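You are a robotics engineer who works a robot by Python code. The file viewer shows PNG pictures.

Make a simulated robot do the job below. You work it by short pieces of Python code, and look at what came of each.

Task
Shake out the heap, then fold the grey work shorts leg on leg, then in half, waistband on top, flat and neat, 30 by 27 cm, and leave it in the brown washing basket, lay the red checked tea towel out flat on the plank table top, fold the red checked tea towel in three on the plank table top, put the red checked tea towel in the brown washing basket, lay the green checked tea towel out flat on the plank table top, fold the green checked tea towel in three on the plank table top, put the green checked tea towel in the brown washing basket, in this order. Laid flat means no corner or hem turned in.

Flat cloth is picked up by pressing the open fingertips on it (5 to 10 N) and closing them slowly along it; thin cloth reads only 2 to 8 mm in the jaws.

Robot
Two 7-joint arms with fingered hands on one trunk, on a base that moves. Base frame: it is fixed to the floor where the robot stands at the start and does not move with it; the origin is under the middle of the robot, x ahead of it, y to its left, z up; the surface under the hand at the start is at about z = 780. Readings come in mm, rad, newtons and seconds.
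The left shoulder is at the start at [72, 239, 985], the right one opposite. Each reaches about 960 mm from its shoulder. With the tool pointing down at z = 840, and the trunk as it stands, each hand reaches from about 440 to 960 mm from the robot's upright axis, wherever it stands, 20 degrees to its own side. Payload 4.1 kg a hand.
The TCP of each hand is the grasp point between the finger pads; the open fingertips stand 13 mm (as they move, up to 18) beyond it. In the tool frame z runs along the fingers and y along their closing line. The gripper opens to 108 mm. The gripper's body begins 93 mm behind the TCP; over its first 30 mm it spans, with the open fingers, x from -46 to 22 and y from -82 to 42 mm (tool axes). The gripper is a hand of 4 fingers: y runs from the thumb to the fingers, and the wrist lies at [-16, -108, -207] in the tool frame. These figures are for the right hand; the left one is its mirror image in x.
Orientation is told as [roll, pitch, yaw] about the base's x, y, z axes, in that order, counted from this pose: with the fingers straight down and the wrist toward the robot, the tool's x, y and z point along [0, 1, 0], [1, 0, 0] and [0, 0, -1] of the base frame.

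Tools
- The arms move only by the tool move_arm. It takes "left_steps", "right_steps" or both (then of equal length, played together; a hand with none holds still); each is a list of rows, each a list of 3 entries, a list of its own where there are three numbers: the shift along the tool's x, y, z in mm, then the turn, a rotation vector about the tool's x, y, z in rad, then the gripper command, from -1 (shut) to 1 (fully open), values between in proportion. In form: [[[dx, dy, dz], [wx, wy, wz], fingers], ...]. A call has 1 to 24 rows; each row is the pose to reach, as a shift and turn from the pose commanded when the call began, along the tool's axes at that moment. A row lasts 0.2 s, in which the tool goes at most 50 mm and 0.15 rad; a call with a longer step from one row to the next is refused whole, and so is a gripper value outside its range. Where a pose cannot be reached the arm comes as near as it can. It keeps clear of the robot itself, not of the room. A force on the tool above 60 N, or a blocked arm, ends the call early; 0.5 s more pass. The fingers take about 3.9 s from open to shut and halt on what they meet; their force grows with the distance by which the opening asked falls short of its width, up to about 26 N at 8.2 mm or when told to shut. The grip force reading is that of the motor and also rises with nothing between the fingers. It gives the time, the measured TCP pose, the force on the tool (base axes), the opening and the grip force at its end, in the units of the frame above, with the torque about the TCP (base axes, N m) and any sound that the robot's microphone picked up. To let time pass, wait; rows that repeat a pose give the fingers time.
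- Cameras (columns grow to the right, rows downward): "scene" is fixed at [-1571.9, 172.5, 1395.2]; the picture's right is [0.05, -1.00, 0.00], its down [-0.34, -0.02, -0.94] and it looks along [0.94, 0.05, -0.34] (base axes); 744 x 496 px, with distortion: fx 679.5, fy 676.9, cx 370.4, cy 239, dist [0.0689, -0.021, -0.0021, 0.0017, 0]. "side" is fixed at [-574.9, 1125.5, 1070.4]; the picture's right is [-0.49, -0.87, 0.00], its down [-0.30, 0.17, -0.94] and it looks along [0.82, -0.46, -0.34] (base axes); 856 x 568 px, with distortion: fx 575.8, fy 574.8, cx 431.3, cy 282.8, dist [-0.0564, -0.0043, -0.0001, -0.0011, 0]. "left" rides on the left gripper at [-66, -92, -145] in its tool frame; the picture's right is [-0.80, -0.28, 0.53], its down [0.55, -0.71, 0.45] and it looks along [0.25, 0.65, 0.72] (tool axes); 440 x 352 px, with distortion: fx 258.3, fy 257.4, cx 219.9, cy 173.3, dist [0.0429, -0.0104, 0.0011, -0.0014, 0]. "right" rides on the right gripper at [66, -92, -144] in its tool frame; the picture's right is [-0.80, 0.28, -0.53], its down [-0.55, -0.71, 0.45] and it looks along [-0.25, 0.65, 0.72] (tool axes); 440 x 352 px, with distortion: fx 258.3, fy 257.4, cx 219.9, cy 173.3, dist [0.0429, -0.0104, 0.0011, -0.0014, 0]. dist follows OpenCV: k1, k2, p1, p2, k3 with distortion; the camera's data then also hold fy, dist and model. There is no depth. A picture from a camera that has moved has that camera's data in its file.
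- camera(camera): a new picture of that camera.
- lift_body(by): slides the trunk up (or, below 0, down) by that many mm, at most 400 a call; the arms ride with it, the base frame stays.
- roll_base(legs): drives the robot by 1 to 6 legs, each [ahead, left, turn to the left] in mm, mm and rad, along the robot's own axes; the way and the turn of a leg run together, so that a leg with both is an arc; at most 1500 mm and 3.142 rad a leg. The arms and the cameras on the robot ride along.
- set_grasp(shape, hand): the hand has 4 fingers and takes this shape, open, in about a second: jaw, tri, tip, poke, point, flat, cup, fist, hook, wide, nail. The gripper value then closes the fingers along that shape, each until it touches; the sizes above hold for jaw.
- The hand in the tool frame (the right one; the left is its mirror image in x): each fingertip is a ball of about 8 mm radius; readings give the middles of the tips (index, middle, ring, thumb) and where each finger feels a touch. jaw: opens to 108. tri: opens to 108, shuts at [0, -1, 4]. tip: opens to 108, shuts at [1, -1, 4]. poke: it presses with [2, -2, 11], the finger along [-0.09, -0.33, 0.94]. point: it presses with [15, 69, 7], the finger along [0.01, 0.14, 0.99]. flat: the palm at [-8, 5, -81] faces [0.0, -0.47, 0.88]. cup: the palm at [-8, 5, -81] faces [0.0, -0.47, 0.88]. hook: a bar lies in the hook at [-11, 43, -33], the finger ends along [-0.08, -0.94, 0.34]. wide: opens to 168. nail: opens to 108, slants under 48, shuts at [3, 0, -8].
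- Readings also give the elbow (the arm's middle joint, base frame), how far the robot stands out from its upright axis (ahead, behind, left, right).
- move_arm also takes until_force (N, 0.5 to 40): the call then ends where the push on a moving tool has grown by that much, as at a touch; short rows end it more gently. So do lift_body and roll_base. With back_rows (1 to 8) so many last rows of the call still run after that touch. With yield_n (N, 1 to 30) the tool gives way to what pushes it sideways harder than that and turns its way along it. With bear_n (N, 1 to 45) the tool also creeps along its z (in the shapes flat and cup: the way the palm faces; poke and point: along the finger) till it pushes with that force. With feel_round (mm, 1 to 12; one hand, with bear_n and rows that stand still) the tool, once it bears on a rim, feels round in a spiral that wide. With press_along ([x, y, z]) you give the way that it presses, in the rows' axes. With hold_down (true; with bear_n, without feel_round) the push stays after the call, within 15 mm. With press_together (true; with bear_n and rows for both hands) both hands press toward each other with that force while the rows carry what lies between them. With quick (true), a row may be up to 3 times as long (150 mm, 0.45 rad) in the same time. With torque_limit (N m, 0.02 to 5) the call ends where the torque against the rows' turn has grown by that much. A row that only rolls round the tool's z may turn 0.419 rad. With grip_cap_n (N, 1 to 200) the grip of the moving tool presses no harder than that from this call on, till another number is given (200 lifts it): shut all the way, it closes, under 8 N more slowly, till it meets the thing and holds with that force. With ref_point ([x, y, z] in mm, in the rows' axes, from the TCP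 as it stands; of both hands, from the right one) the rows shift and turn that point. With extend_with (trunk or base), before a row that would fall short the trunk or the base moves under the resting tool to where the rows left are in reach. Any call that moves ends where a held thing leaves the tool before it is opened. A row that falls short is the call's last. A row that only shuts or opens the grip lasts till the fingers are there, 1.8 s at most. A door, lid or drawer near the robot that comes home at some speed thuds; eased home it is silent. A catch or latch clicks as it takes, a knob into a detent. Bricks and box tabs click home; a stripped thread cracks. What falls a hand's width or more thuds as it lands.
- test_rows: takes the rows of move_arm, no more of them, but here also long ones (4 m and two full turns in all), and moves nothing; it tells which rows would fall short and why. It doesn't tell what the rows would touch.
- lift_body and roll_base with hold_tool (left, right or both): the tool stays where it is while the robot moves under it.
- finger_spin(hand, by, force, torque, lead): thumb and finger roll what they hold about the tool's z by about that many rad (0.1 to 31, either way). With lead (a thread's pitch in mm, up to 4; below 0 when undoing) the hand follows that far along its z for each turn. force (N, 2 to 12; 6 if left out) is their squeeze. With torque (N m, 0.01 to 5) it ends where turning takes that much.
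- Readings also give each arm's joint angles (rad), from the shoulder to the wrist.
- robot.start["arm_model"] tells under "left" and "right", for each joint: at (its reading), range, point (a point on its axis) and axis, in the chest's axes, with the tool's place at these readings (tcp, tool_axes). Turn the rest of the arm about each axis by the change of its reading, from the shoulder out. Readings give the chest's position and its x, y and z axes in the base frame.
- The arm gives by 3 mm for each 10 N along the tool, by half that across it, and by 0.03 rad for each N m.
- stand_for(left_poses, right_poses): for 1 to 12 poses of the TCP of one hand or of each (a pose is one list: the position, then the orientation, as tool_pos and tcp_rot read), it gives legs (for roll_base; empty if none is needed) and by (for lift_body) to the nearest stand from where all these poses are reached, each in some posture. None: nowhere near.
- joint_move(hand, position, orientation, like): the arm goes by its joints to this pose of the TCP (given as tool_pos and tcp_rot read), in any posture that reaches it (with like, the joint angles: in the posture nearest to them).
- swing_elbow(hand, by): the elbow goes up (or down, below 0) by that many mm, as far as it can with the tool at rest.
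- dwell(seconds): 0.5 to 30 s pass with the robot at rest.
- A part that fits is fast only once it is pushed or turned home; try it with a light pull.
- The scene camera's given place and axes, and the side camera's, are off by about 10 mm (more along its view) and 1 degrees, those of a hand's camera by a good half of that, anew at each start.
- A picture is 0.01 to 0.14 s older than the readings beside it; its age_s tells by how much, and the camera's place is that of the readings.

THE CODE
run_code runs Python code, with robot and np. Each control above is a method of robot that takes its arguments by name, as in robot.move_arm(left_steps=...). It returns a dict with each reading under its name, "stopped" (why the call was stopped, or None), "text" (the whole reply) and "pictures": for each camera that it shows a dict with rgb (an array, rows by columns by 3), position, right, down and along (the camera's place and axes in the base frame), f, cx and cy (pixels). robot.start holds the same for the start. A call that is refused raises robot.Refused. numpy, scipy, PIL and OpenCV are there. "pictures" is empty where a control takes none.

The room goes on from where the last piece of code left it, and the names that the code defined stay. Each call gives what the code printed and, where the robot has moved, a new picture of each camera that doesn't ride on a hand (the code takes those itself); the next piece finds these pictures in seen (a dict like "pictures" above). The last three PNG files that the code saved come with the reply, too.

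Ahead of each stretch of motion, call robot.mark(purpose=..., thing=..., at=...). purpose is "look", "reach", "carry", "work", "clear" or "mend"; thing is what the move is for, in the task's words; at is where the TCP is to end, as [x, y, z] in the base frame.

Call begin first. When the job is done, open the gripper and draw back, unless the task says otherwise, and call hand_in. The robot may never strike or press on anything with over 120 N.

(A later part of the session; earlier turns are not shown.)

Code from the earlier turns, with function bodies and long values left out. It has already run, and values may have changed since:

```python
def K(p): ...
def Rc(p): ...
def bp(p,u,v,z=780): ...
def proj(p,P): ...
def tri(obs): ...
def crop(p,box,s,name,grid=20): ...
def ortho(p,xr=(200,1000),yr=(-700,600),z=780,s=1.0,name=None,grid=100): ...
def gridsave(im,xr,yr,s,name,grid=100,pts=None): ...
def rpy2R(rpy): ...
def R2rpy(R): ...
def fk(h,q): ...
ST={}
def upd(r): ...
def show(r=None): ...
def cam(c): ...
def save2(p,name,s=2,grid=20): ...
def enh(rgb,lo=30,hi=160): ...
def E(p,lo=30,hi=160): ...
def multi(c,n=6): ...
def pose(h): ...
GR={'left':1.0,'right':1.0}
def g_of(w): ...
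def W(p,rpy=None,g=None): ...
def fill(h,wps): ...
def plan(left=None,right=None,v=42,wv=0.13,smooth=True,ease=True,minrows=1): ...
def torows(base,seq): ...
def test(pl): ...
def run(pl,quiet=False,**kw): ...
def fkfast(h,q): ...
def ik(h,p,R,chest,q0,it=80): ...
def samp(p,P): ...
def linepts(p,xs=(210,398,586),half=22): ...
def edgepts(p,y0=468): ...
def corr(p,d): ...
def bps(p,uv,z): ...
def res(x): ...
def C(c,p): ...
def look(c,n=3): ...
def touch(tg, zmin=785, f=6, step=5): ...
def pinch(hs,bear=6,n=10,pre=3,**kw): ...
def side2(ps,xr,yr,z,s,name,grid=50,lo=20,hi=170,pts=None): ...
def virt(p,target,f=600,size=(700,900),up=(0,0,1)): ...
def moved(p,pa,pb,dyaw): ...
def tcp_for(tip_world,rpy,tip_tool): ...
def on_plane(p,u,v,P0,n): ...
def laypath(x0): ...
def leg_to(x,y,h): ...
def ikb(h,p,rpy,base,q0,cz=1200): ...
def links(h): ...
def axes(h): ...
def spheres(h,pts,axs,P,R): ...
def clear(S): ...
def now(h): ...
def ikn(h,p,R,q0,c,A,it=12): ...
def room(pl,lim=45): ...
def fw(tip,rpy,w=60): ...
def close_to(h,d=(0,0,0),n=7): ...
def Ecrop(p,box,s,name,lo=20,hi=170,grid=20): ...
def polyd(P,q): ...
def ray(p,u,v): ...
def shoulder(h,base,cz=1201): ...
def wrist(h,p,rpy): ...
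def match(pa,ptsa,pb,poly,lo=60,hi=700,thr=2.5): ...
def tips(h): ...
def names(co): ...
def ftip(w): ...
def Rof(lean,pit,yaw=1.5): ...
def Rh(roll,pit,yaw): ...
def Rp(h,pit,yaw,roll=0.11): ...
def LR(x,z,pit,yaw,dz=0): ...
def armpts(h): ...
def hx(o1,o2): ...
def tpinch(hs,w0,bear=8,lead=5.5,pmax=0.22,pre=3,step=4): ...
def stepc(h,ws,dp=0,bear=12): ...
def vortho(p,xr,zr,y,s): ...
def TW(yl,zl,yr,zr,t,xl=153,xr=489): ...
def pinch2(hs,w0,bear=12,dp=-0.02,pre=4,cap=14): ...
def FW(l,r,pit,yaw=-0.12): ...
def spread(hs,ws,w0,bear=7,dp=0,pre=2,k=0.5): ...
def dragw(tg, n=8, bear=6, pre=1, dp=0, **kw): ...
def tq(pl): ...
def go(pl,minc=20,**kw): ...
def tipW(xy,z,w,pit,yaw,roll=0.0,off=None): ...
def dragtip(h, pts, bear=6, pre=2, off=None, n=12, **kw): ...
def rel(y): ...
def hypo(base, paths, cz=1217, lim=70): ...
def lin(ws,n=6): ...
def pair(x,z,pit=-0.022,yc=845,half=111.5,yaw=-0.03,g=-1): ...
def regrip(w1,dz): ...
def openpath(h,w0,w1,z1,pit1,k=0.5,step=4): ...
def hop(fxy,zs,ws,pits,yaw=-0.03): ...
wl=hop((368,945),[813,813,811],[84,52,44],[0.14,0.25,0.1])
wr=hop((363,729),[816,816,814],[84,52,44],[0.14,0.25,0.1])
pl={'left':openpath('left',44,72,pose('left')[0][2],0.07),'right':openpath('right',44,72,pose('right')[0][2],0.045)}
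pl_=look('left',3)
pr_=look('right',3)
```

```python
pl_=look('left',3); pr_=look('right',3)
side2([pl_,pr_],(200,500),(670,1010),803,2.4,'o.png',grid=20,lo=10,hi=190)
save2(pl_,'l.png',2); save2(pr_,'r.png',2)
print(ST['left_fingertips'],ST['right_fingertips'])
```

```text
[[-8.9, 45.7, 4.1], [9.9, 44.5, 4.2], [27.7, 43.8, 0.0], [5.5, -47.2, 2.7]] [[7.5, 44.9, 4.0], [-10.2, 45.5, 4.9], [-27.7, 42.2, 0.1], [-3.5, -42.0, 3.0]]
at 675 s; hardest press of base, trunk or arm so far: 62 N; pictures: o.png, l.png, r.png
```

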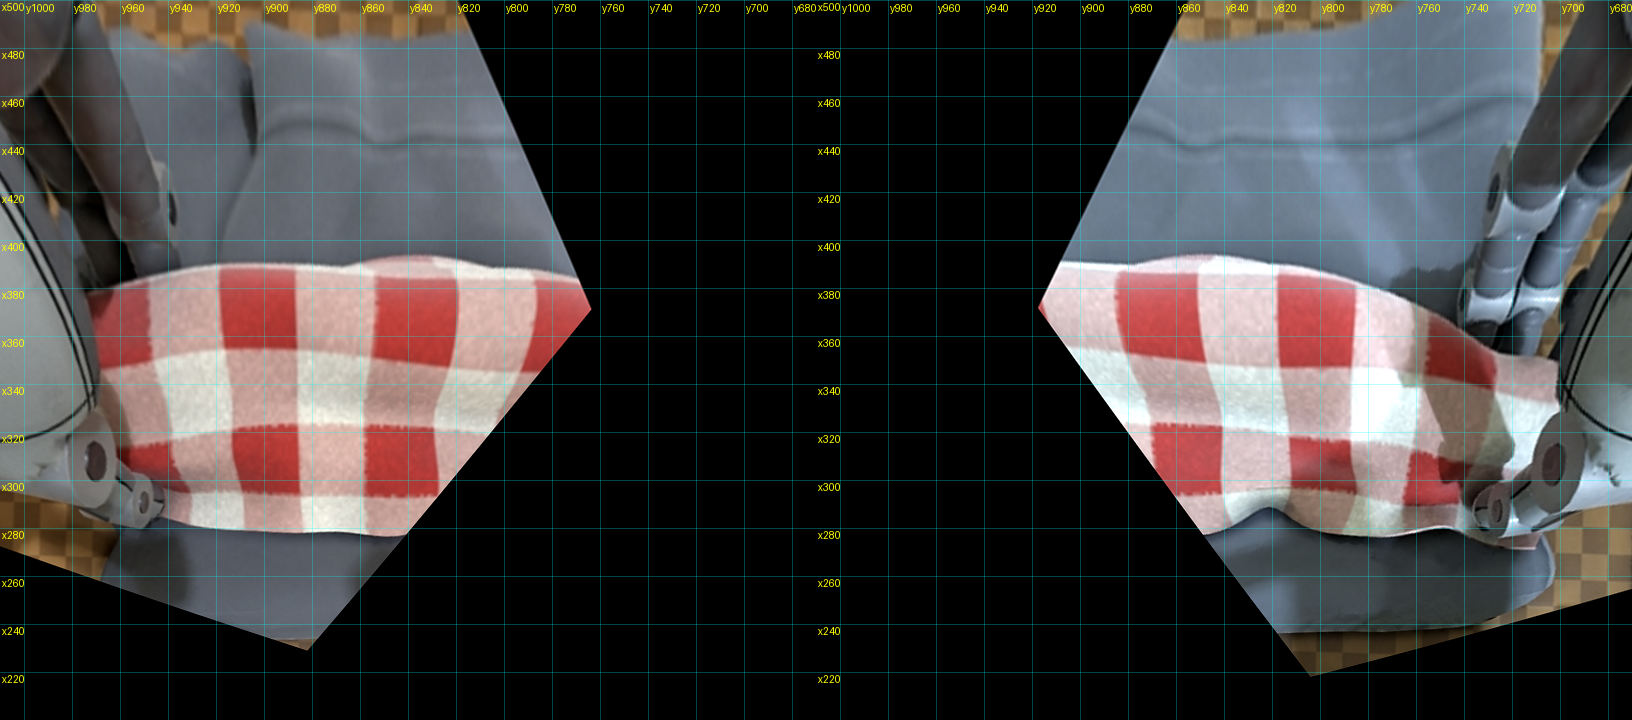

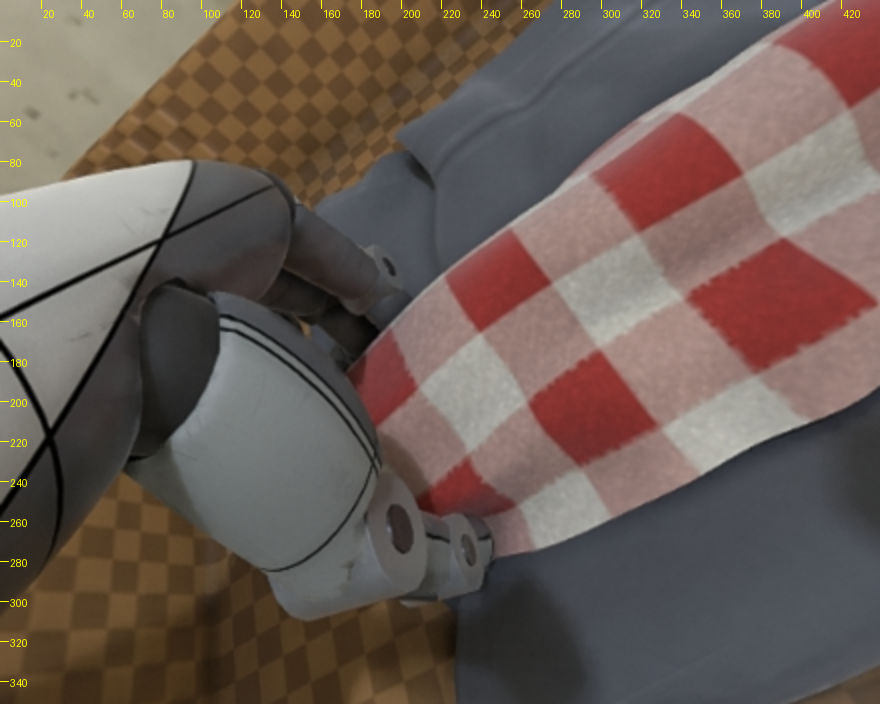

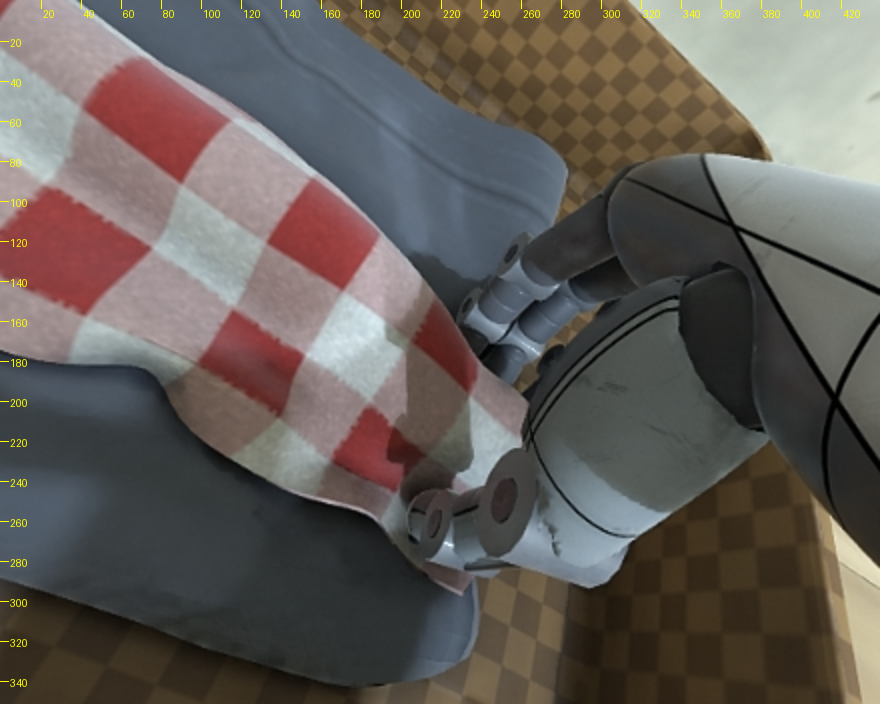

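```python
def tips2W(fxy,zf,zt,w,yaw=-0.03):
    th=np.arcsin((zt-zf-1.2)/(w+17)); return tipW(fxy,zf,w,th,yaw)
def seqW(ws): 
    return [(w[0],w[1],w[2]) for w in ws]
robot.mark(purpose='mend',thing='red checked tea towel',at=[313,946,806])
wl=[tips2W((368,945.5),798.5,807.5,w) for w in [72,72,76,80,84,88,92]]
wr=[tips2W((364,728.5),803.5,810,w) for w in [72,72,76,80,84,88,92]]
print(wl[0])
pl={'left':seqW(wl),'right':seqW(wr)}
r=go(pl)
pl_=look('left',3); pr_=look('right',3)
side2([pl_,pr_],(200,500),(670,1010),803,2.4,'o.png',grid=20,lo=10,hi=190)
save2(pl_,'l.png',2); save2(pr_,'r.png',2);print(tips('left').round(),tips('right').round())
```

```text
(array([324.53943078, 946.80420836, 806.34078847]), array([[ 0.0299955 ,  0.99570394, -0.08760101],
       [ 0.99955003, -0.02988008,  0.00262882],
       [ 0.        , -0.08764045, -0.99615217]]), 0.33333333333333326)
ROOM left {} end q [ 1.34  1.02 -2.    1.82  0.48 -0.62  1.65]
ROOM right {'bk_right': (39, 'palm', 0)} end q [ 0.9   0.34 -1.25  1.69  0.35 -1.6   1.6 ]
t 677.1 stopped None base [-298.3, 612.8, 0.142] chest [-292.4, 618.8, 1218.6]
  left [313.9, 946.9, 804.5] [0.005, 0.077, -0.028] F [0.1, -2.3, 5.2] w 84.2 gf 0.1 elb [17.0, 1148.0, 1224.0] q [1.34, 1.02, -2.0, 1.83, 0.48, -0.64, 1.66]
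  right [310.3, 729.7, 808.7] [-0.003, 0.052, -0.031] F [-0.7, -0.4, 1.4] w 90.2 gf 0.0 elb [135.0, 384.0, 1002.0] q [0.9, 0.34, -1.25, 1.7, 0.35, -1.61, 1.6]
NOTE ["left joints allow a turn about the tool's z of: [2.618, -1.047]", "right joints allow a turn about the tool's z of: [1.571, -3.142]", 'hardest press of base, trunk or arm so far: 62 N', 'stops so far: 2']
[[365. 936. 798.]
 [364. 955. 798.]
 [363. 974. 800.]
 [260. 954. 807.]] [[366. 737. 802.]
 [362. 718. 801.]
 [360. 699. 806.]
 [254. 724. 810.]]
at 678 s; hardest press of base, trunk or arm so far: 62 N; pictures: scene, side, o.png, l.png, r.png
```

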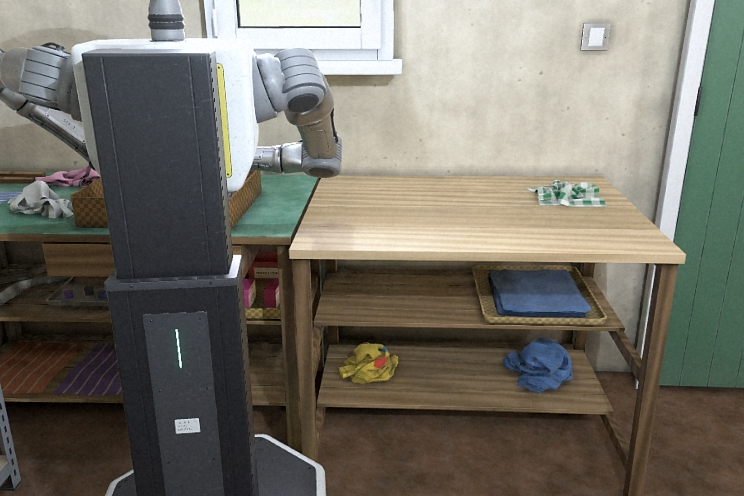

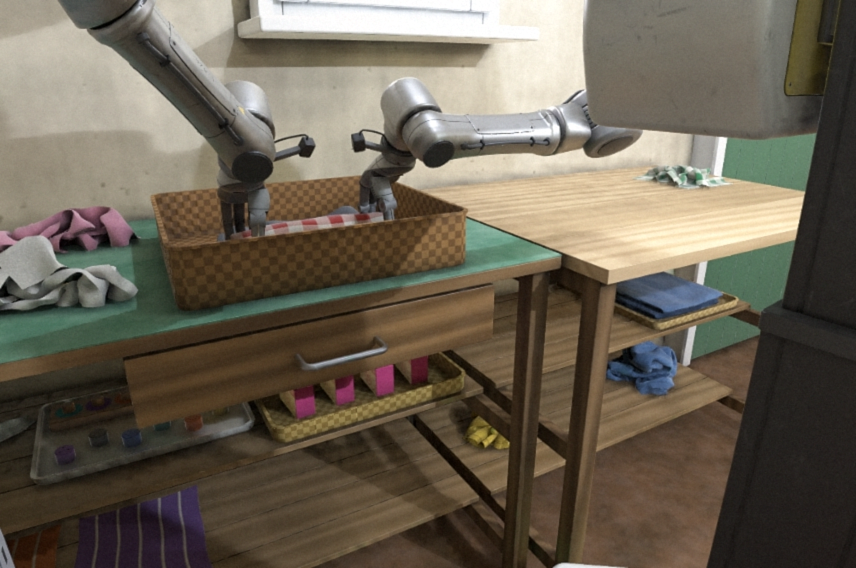

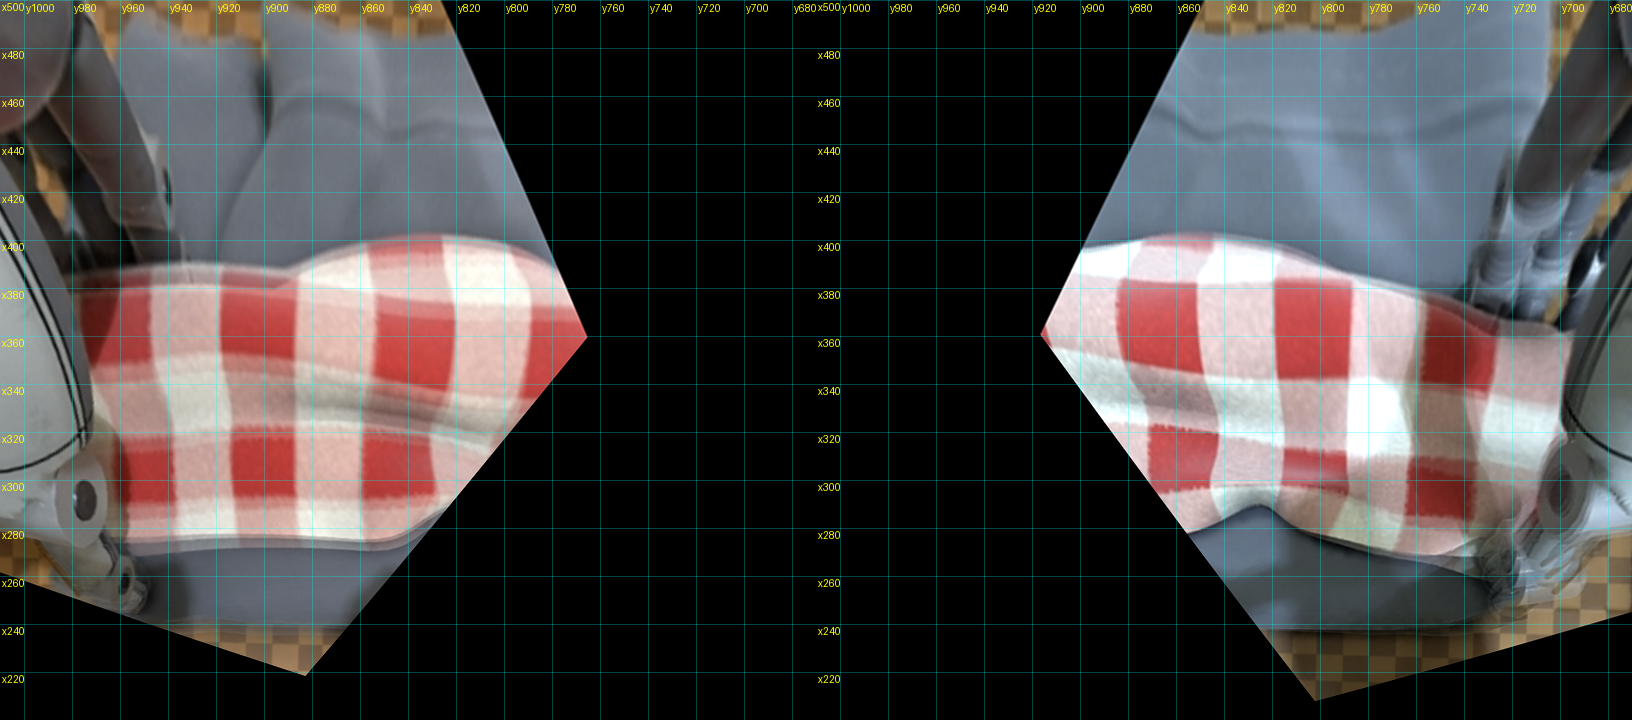

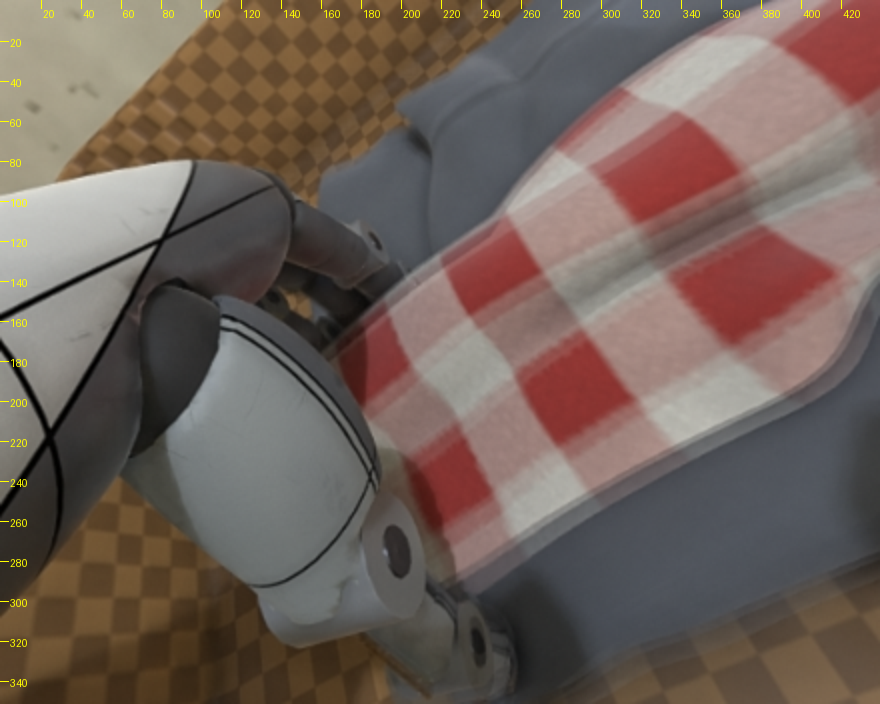

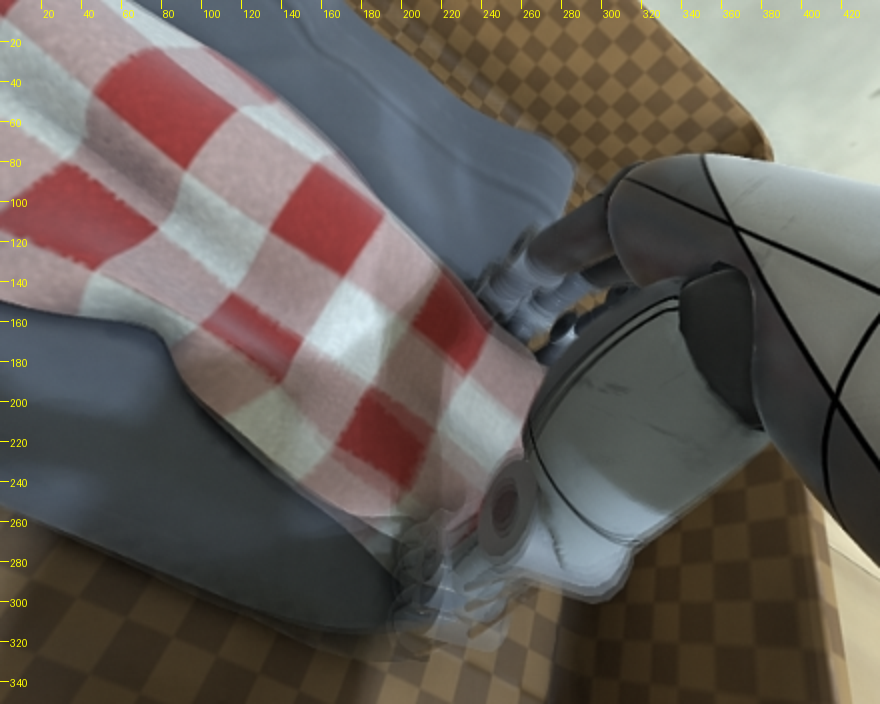

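```python
upd(robot.dwell(seconds=0.5));show()
pl_=look('left',2); pr_=look('right',2)
side2([pl_,pr_],(200,520),(670,1010),803,2.3,'o.png',grid=20,lo=10,hi=190)
save2(pl_,'l.png',2); save2(pr_,'r.png',2);print(tips('left').round(),tips('right').round())
```

```text
t 680.6 stopped None base [-298.3, 612.8, 0.142] chest [-291.5, 618.7, 1218.6]
  left [315.2, 947.3, 805.2] [0.005, 0.073, -0.028] F [2.6, -2.4, 5.2] w 82.3 gf 0.4 elb [16.0, 1148.0, 1225.0] q [1.34, 1.03, -2.0, 1.83, 0.48, -0.64, 1.66]
  right [310.7, 729.4, 808.5] [-0.002, 0.052, -0.03] F [0.8, -0.9, 0.4] w 62.7 gf 0.3 elb [135.0, 384.0, 1002.0] q [0.9, 0.34, -1.25, 1.7, 0.35, -1.61, 1.6]
[[363. 938. 797.]
 [367. 956. 798.]
 [359. 973. 801.]
 [270. 954. 806.]] [[353. 737. 803.]
 [349. 718. 803.]
 [344. 701. 806.]
 [271. 727. 807.]]
at 681 s; hardest press of base, trunk or arm so far: 62 N; pictures: scene, side, o.png, l.png, r.png
```

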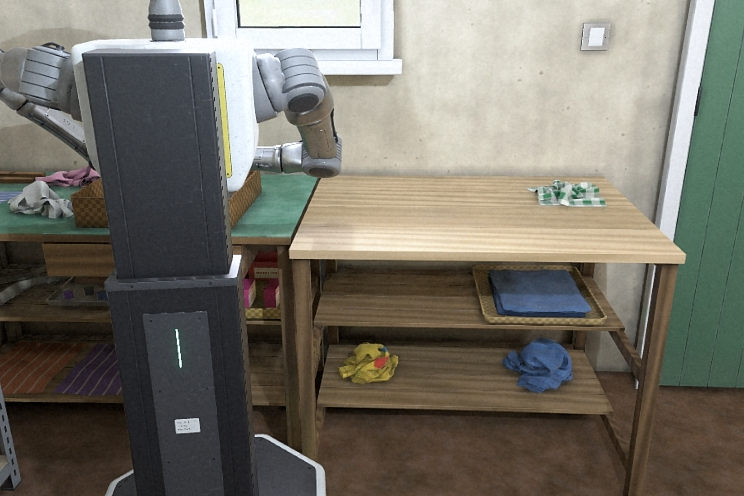

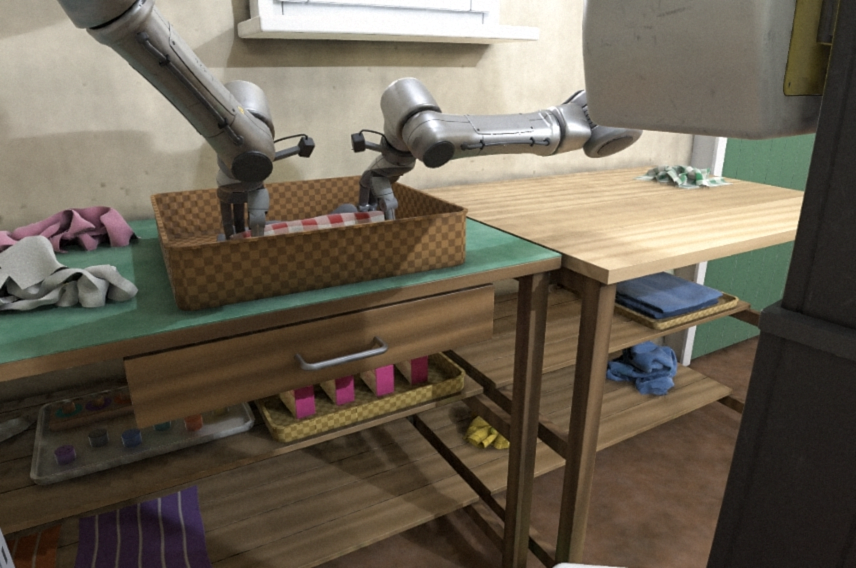

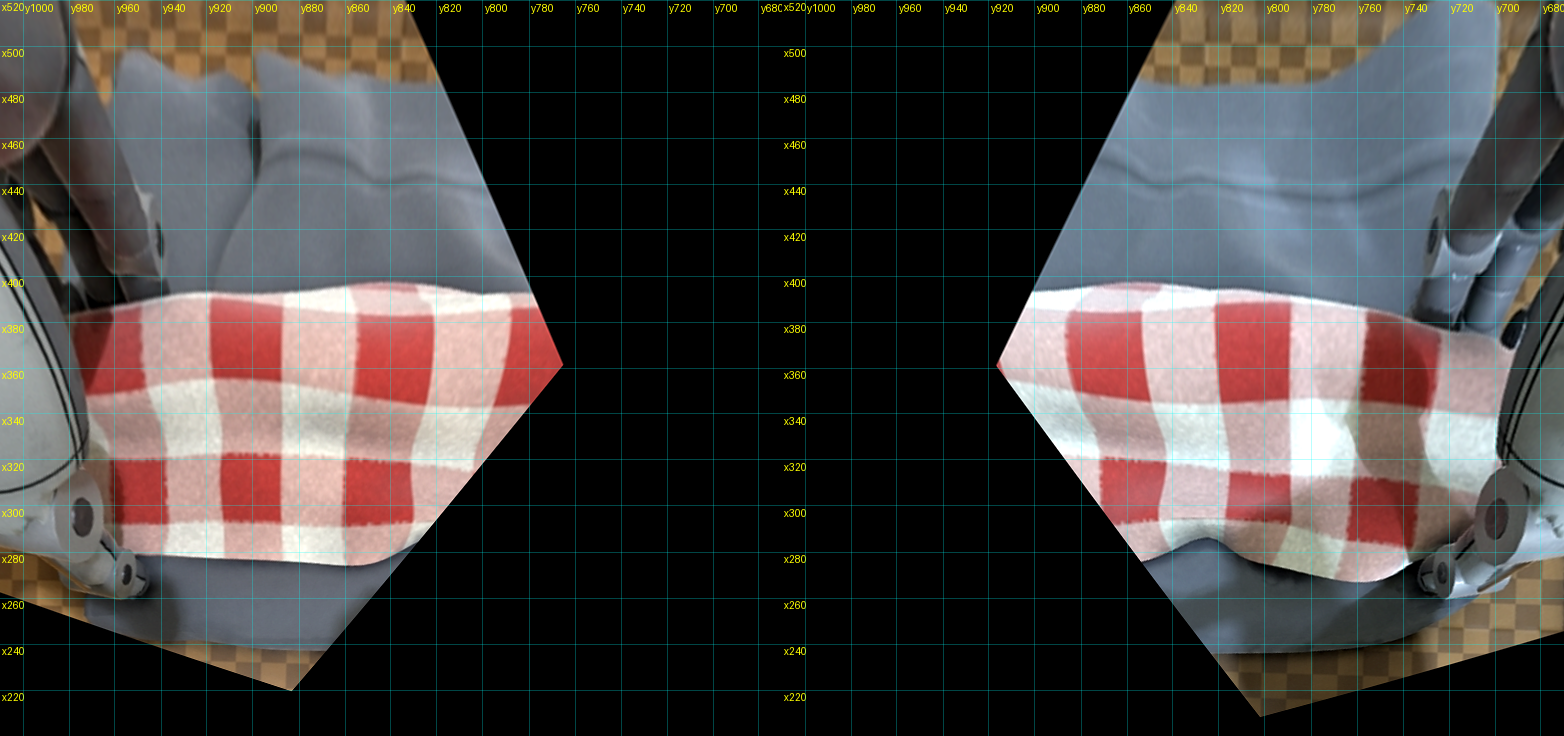

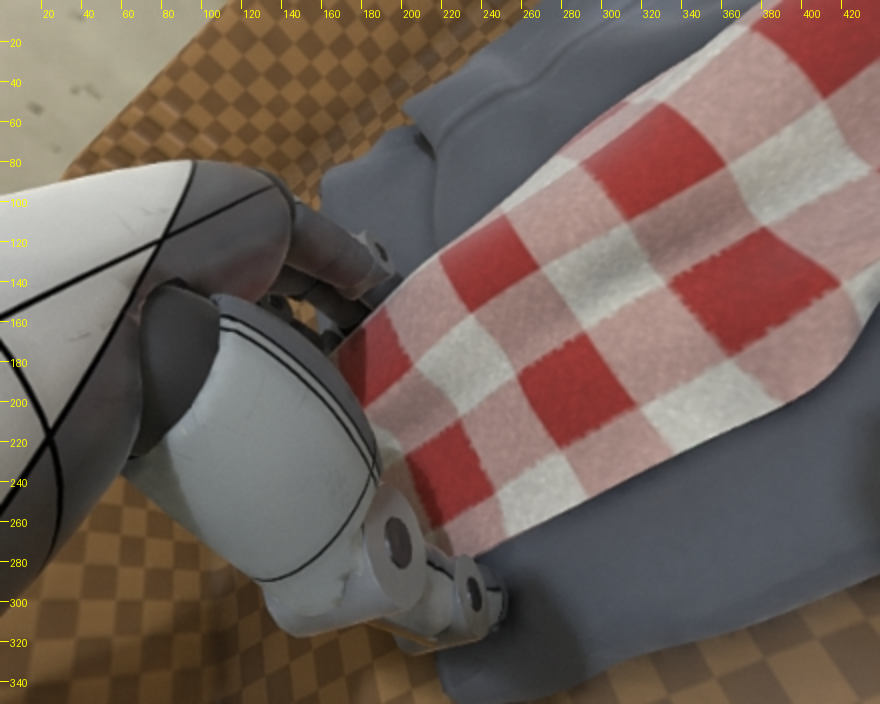

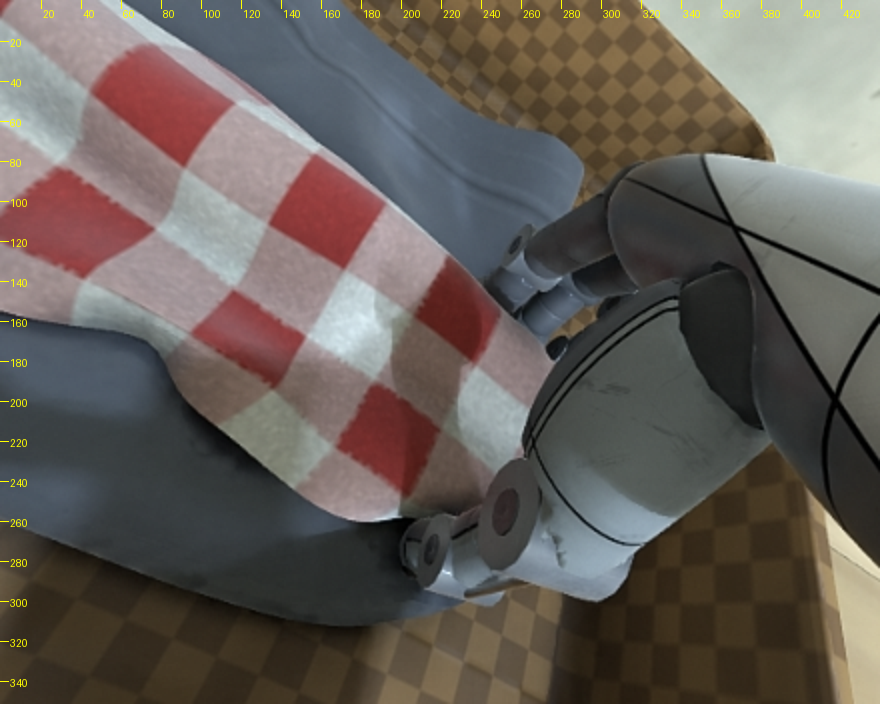

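```python
robot.mark(purpose='clear',thing='red checked tea towel',at=[320,947,900])
wl=[W([315,947,840],[0,0.07,-0.03],g_of(92)),W([318,940,915],[0,0.1,-0.03],g_of(80))]
wr=[W([310,729,842],[0,0.05,-0.03],g_of(92)),W([314,735,915],[0,0.1,-0.03],g_of(80))]
pl=plan(left=wl,right=wr,v=16,wv=0.1)
r=go(pl)
pl_=look('left',2); pr_=look('right',2);ps=look('side',5)
side2([pl_,pr_],(200,530),(660,1020),805,2.3,'o.png',grid=20,lo=10,hi=190)
Ecrop(ps,(200,175,420,260),6,'s.png',lo=20,hi=230)
```

```text
ROOM left {} end q [ 1.62  1.11 -2.07  1.98  0.79 -0.66  1.51]
ROOM right {'bk_right': (42, 'palm', 0)} end q [ 1.02  0.35 -1.09  1.8   0.54 -1.79  1.55]
t 683.1 stopped None base [-298.3, 612.8, 0.142] chest [-291.1, 618.9, 1218.2]
  left [317.7, 939.8, 914.6] [-0.005, 0.101, -0.03] F [0.2, -1.4, 0.6] w 80.2 gf 0.0 elb [5.0, 1147.0, 1314.0] q [1.61, 1.12, -2.05, 1.99, 0.79, -0.67, 1.51]
  right [313.9, 735.5, 915.0] [-0.004, 0.098, -0.026] F [-1.3, -1.1, -0.7] w 80.7 gf 0.0 elb [163.0, 396.0, 1045.0] q [1.02, 0.35, -1.09, 1.82, 0.53, -1.8, 1.54]
NOTE ["left joints allow a turn about the tool's z of: [0.524, -0.873]", "right joints allow a turn about the tool's z of: [1.222, -4.189]", 'hardest press of base, trunk or arm so far: 62 N', 'stops so far: 2']
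at 683 s; hardest press of base, trunk or arm so far: 62 N; pictures: scene, side, t.png, o.png, s.png
```

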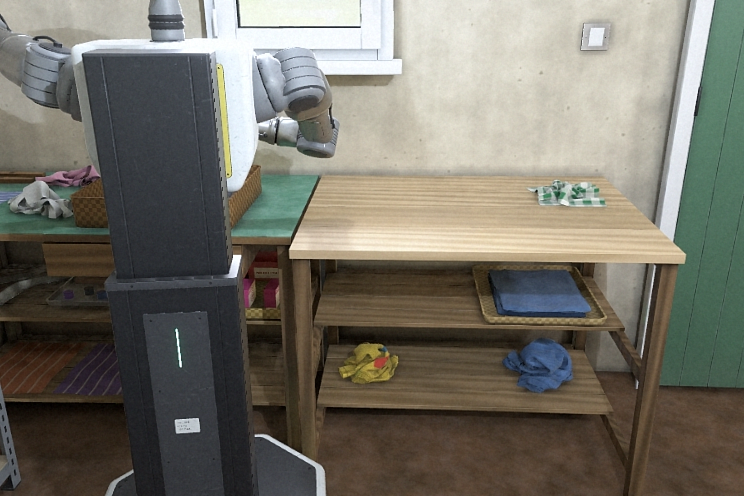

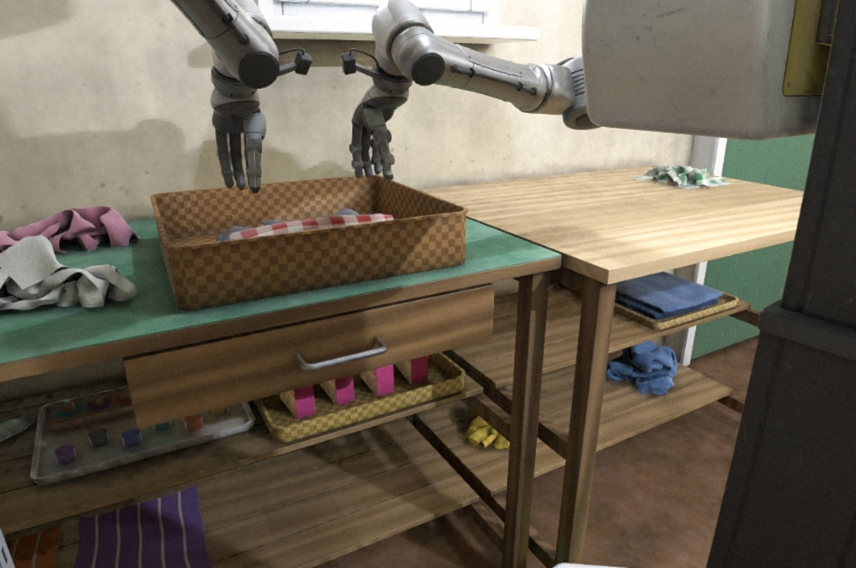

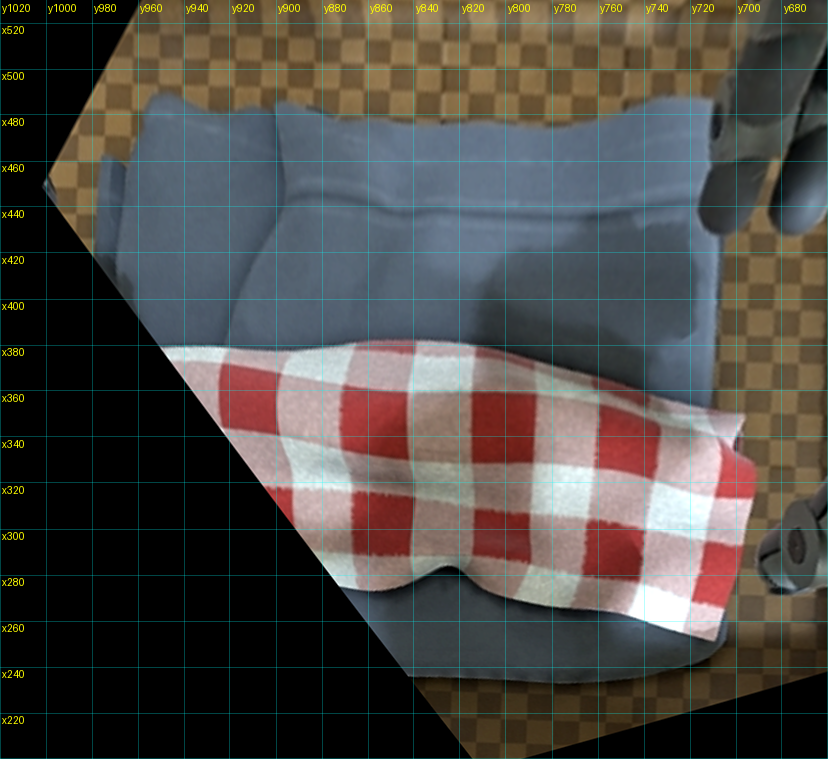

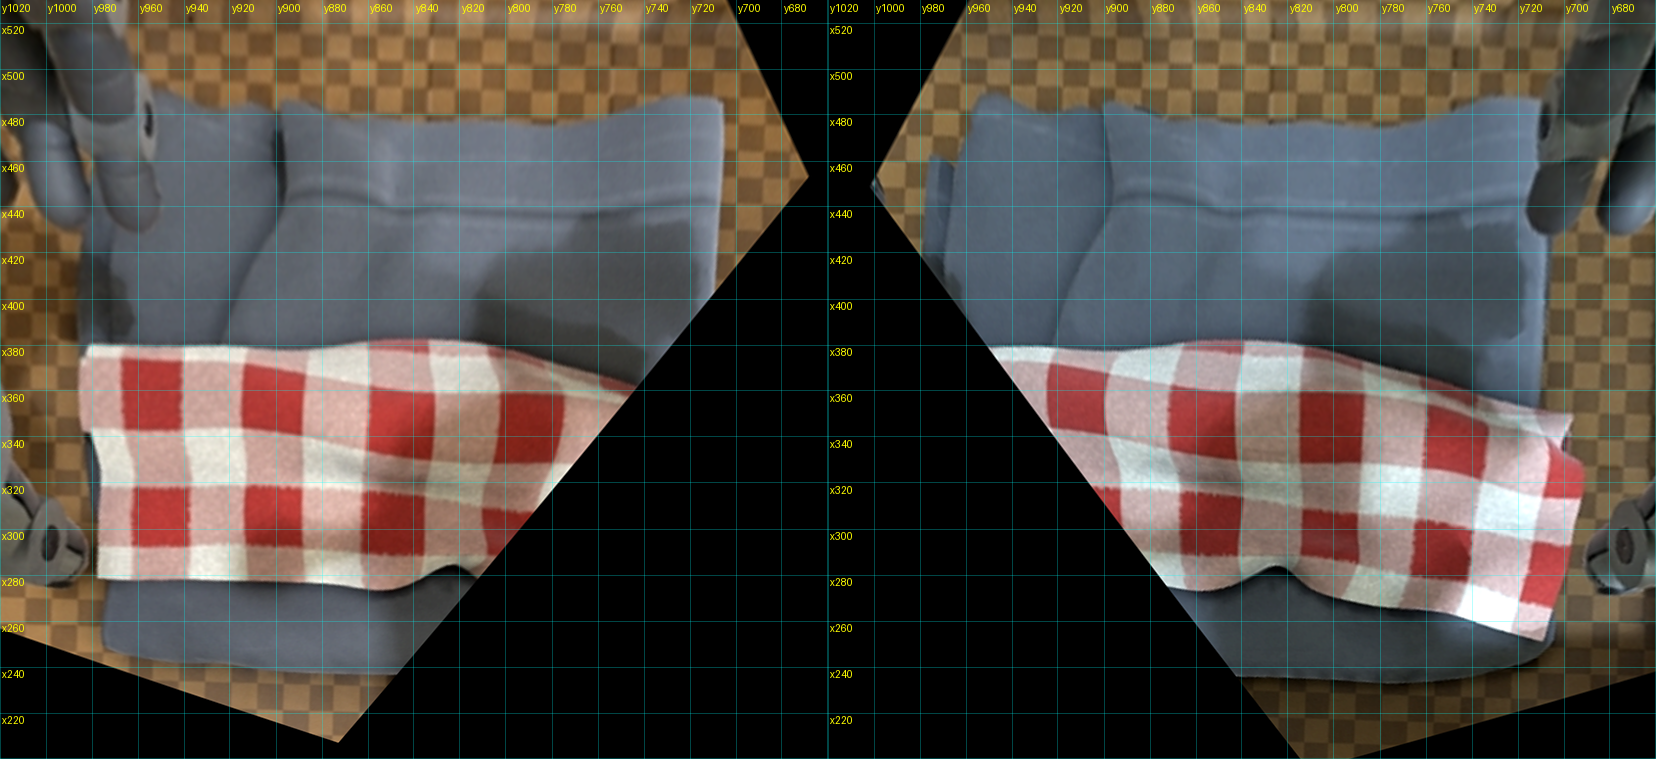

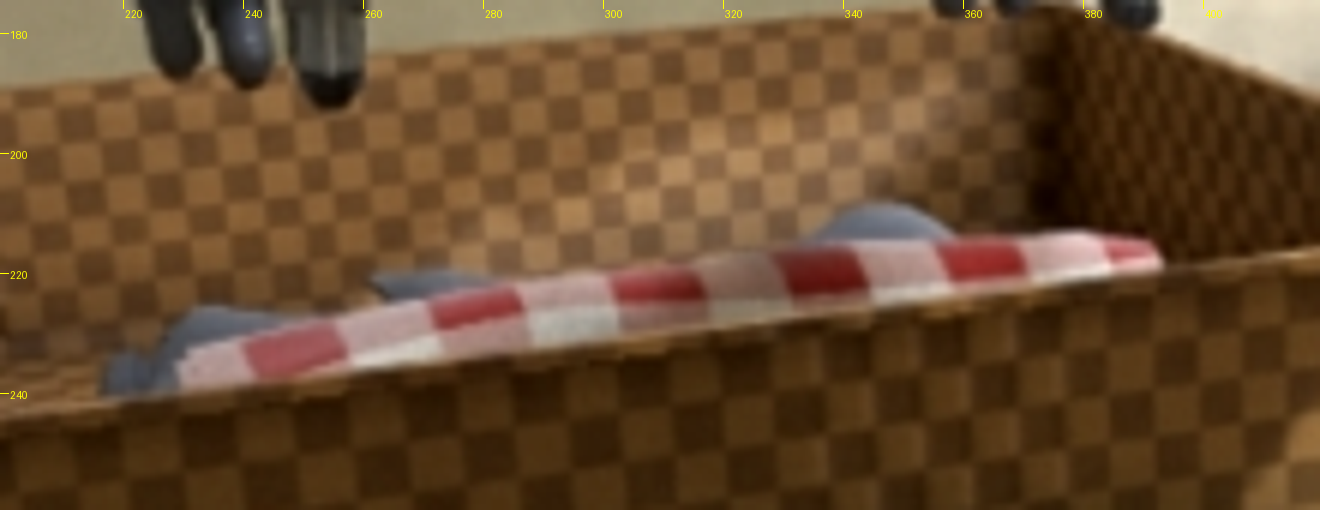

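```python
for pit in (-0.8,-1.0):
    try:
        r_s=robot.stand_for(left_poses=[[-40,400,790,0,pit,0],[5,400,787,0,pit,0],[60,400,830,0,0,0],[60,400,980,0,-0.1,0]],right_poses=[[-40,180,790,0,pit,0],[5,180,787,0,pit,0],[60,180,830,0,0,0],[60,180,980,0,-0.1,0]])
        print(pit,r_s['text'][:400])
    except Exception as e: print(e)
for bx in (-560,-620):
  for cz in (1217,1100):
    hypo((bx,290,0),{'left':lin([((60,400,980),-0.02),((50,400,800),-0.02),((-40,400,830),-0.6),((-30,400,785),-0.95),((5,400,787),-0.95),((30,400,900),-0.5),((60,400,1020),-0.1)]),'right':lin([((60,180,980),-0.02),((50,180,800),-0.02),((-40,180,830),-0.6),((-30,180,785),-0.95),((5,180,787),-0.95)])},cz=cz)
```

```text
-0.8 legs: [[-150.0, -150.0, 0.0]]
by: 100.0
-1.0 legs: [[0.0, -75.0, 0.0], [0.0, 0.0, -0.524]]
by: 0.0
(-560, 290, 0) left {} elbow y 656.0 725.0 q [ 1.7   1.   -1.85  2.24  0.71 -1.17  1.92]
(-560, 290, 0) right {} elbow y -161.0 -133.0 q [ 0.42  0.62 -1.4   1.65 -1.16 -1.32  2.02]
(-560, 290, 0) left {} elbow y 671.0 741.0 q [ 1.85  1.08 -1.67  2.25  1.03 -1.23  1.72]
(-560, 290, 0) right {} elbow y -168.0 -119.0 q [ 0.55  0.72 -1.41  2.   -0.97 -1.46  1.79]
(-620, 290, 0) left {} elbow y 658.0 715.0 q [ 1.71  0.94 -1.86  2.05  0.77 -1.06  1.82]
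(-620, 290, 0) right {} elbow y -150.0 -111.0 q [ 0.46  0.58 -1.3   1.52 -1.13 -1.19  2.05]
(-620, 290, 0) left {} elbow y 668.0 714.0 q [ 2.01  1.   -1.92  2.05  1.08 -1.    1.69]
(-620, 290, 0) right {} elbow y -160.0 -107.0 q [ 0.57  0.69 -1.29  1.86 -0.92 -1.31  1.8 ]
at 683 s; hardest press of base, trunk or arm so far: 62 N; pictures: scene, side
```

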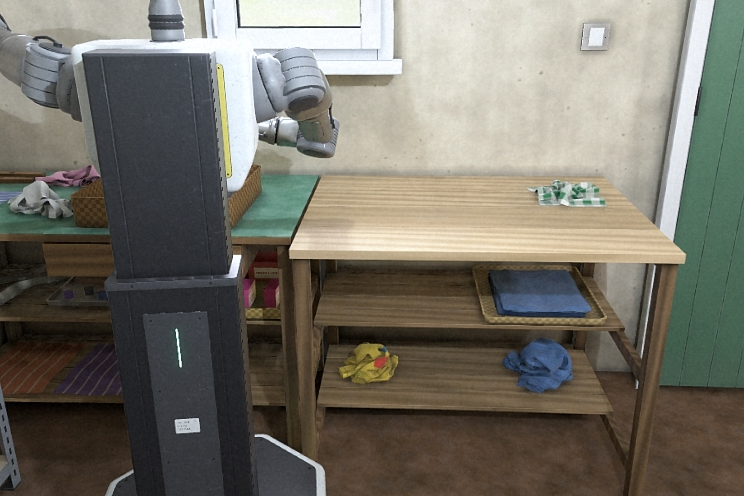

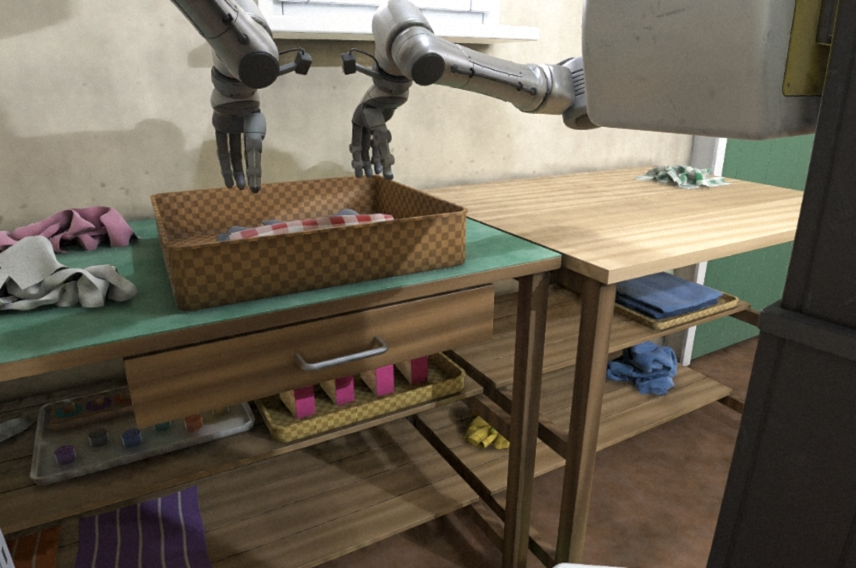

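```python
robot.mark(purpose='mend',thing='red checked tea towel',at=[352,952,821])
wl=[W([348,950,868],[0,0.15,-0.06],g_of(58)),W([354,951,822],[0,0.18,-0.08],g_of(48))]
wr=[W([324,726,872],[0,0.15,-0.1],g_of(58)),W([329,724,828],[0,0.18,-0.14],g_of(50))]
pl=plan(left=wl,right=wr,v=12,wv=0.1)
r=go(pl,quiet=True)
if r is not None:
    ws=[44,39,34,29,24,19,14]
    rows=[[[0,-(48-w)*0.2,0],[0,0,0],g_of(w)] for w in ws];rows+=[[rows[-1][0],[0,0,0],-1.0]]*4
    r=upd(robot.move_arm(left_steps=rows,right_steps=rows,grip_cap_n=14));GR['left']=GR['right']=-1.;show()
    pL,pR=pose('left')[0],pose('right')[0]
    wl=[W(pL+[0,0,20],[0,0.12,-0.08],-1),W([340,948,880],[0,0.0,-0.05],-1)]
    wr=[W(pR+[0,0,20],[0,0.12,-0.14],-1),W([322,721,884],[0,0.0,-0.08],-1)]
    r=go(plan(left=wl,right=wr,v=10,wv=0.1))
    pl_=look('left',2); pr_=look('right',2);ps=look('side',5)
    save2(pl_,'l.png',2); save2(pr_,'r.png',2);Ecrop(ps,(200,155,420,260),6,'s.png',lo=20,hi=230)
```

```text
ROOM left {} end q [ 1.5   0.92 -2.11  1.68  0.92 -0.5   1.35]
ROOM right {} end q [ 0.94  0.32 -1.13  1.62  0.51 -1.67  1.58]
NOTE ["left joints allow a turn about the tool's z of: [0.349, -1.047]", "right joints allow a turn about the tool's z of: [1.745, -2.618]", 'hardest press of base, trunk or arm so far: 62 N', 'stops so far: 2']
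t 688.6 stopped None base [-298.3, 612.8, 0.142] chest [-291.0, 618.8, 1219.7]
  left [347.7, 951.7, 823.1] [0.0, 0.176, -0.079] F [0.8, -2.2, 1.5] w 11.6 gf 14.0 elb [48.0, 1115.0, 1263.0] q [1.5, 0.94, -2.11, 1.71, 0.87, -0.51, 1.39]
  right [322.2, 725.3, 828.7] [0.005, 0.178, -0.138] F [-0.1, -1.1, 1.1] w 11.6 gf 14.3 elb [141.0, 395.0, 1011.0] q [0.92, 0.32, -1.13, 1.66, 0.49, -1.68, 1.6]
ROOM left {} end q [ 1.44  1.09 -1.98  1.88  0.55 -0.63  1.59]
ROOM right {} end q [ 0.96  0.36 -1.17  1.8   0.38 -1.75  1.61]
t 690.6 stopped None base [-298.3, 612.8, 0.142] chest [-291.0, 619.2, 1218.5]
  left [339.7, 948.7, 879.3] [0.002, 0.004, -0.051] F [-0.7, -1.7, -1.6] w 11.3 gf 14.2 elb [5.0, 1157.0, 1265.0] q [1.44, 1.1, -1.96, 1.9, 0.56, -0.65, 1.58]
  right [322.1, 721.1, 883.9] [0.0, 0.003, -0.082] F [0.8, 0.3, -1.1] w 8.8 gf 13.5 elb [153.0, 382.0, 1029.0] q [0.97, 0.37, -1.17, 1.81, 0.39, -1.76, 1.62]
NOTE ["left joints allow a turn about the tool's z of: [6.283, -1.047]", "right joints allow a turn about the tool's z of: [1.396, -4.363]", 'hardest press of base, trunk or arm so far: 62 N', 'stops so far: 2']
at 691 s; hardest press of base, trunk or arm so far: 62 N; pictures: scene, side, l.png, r.png, s.png
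```

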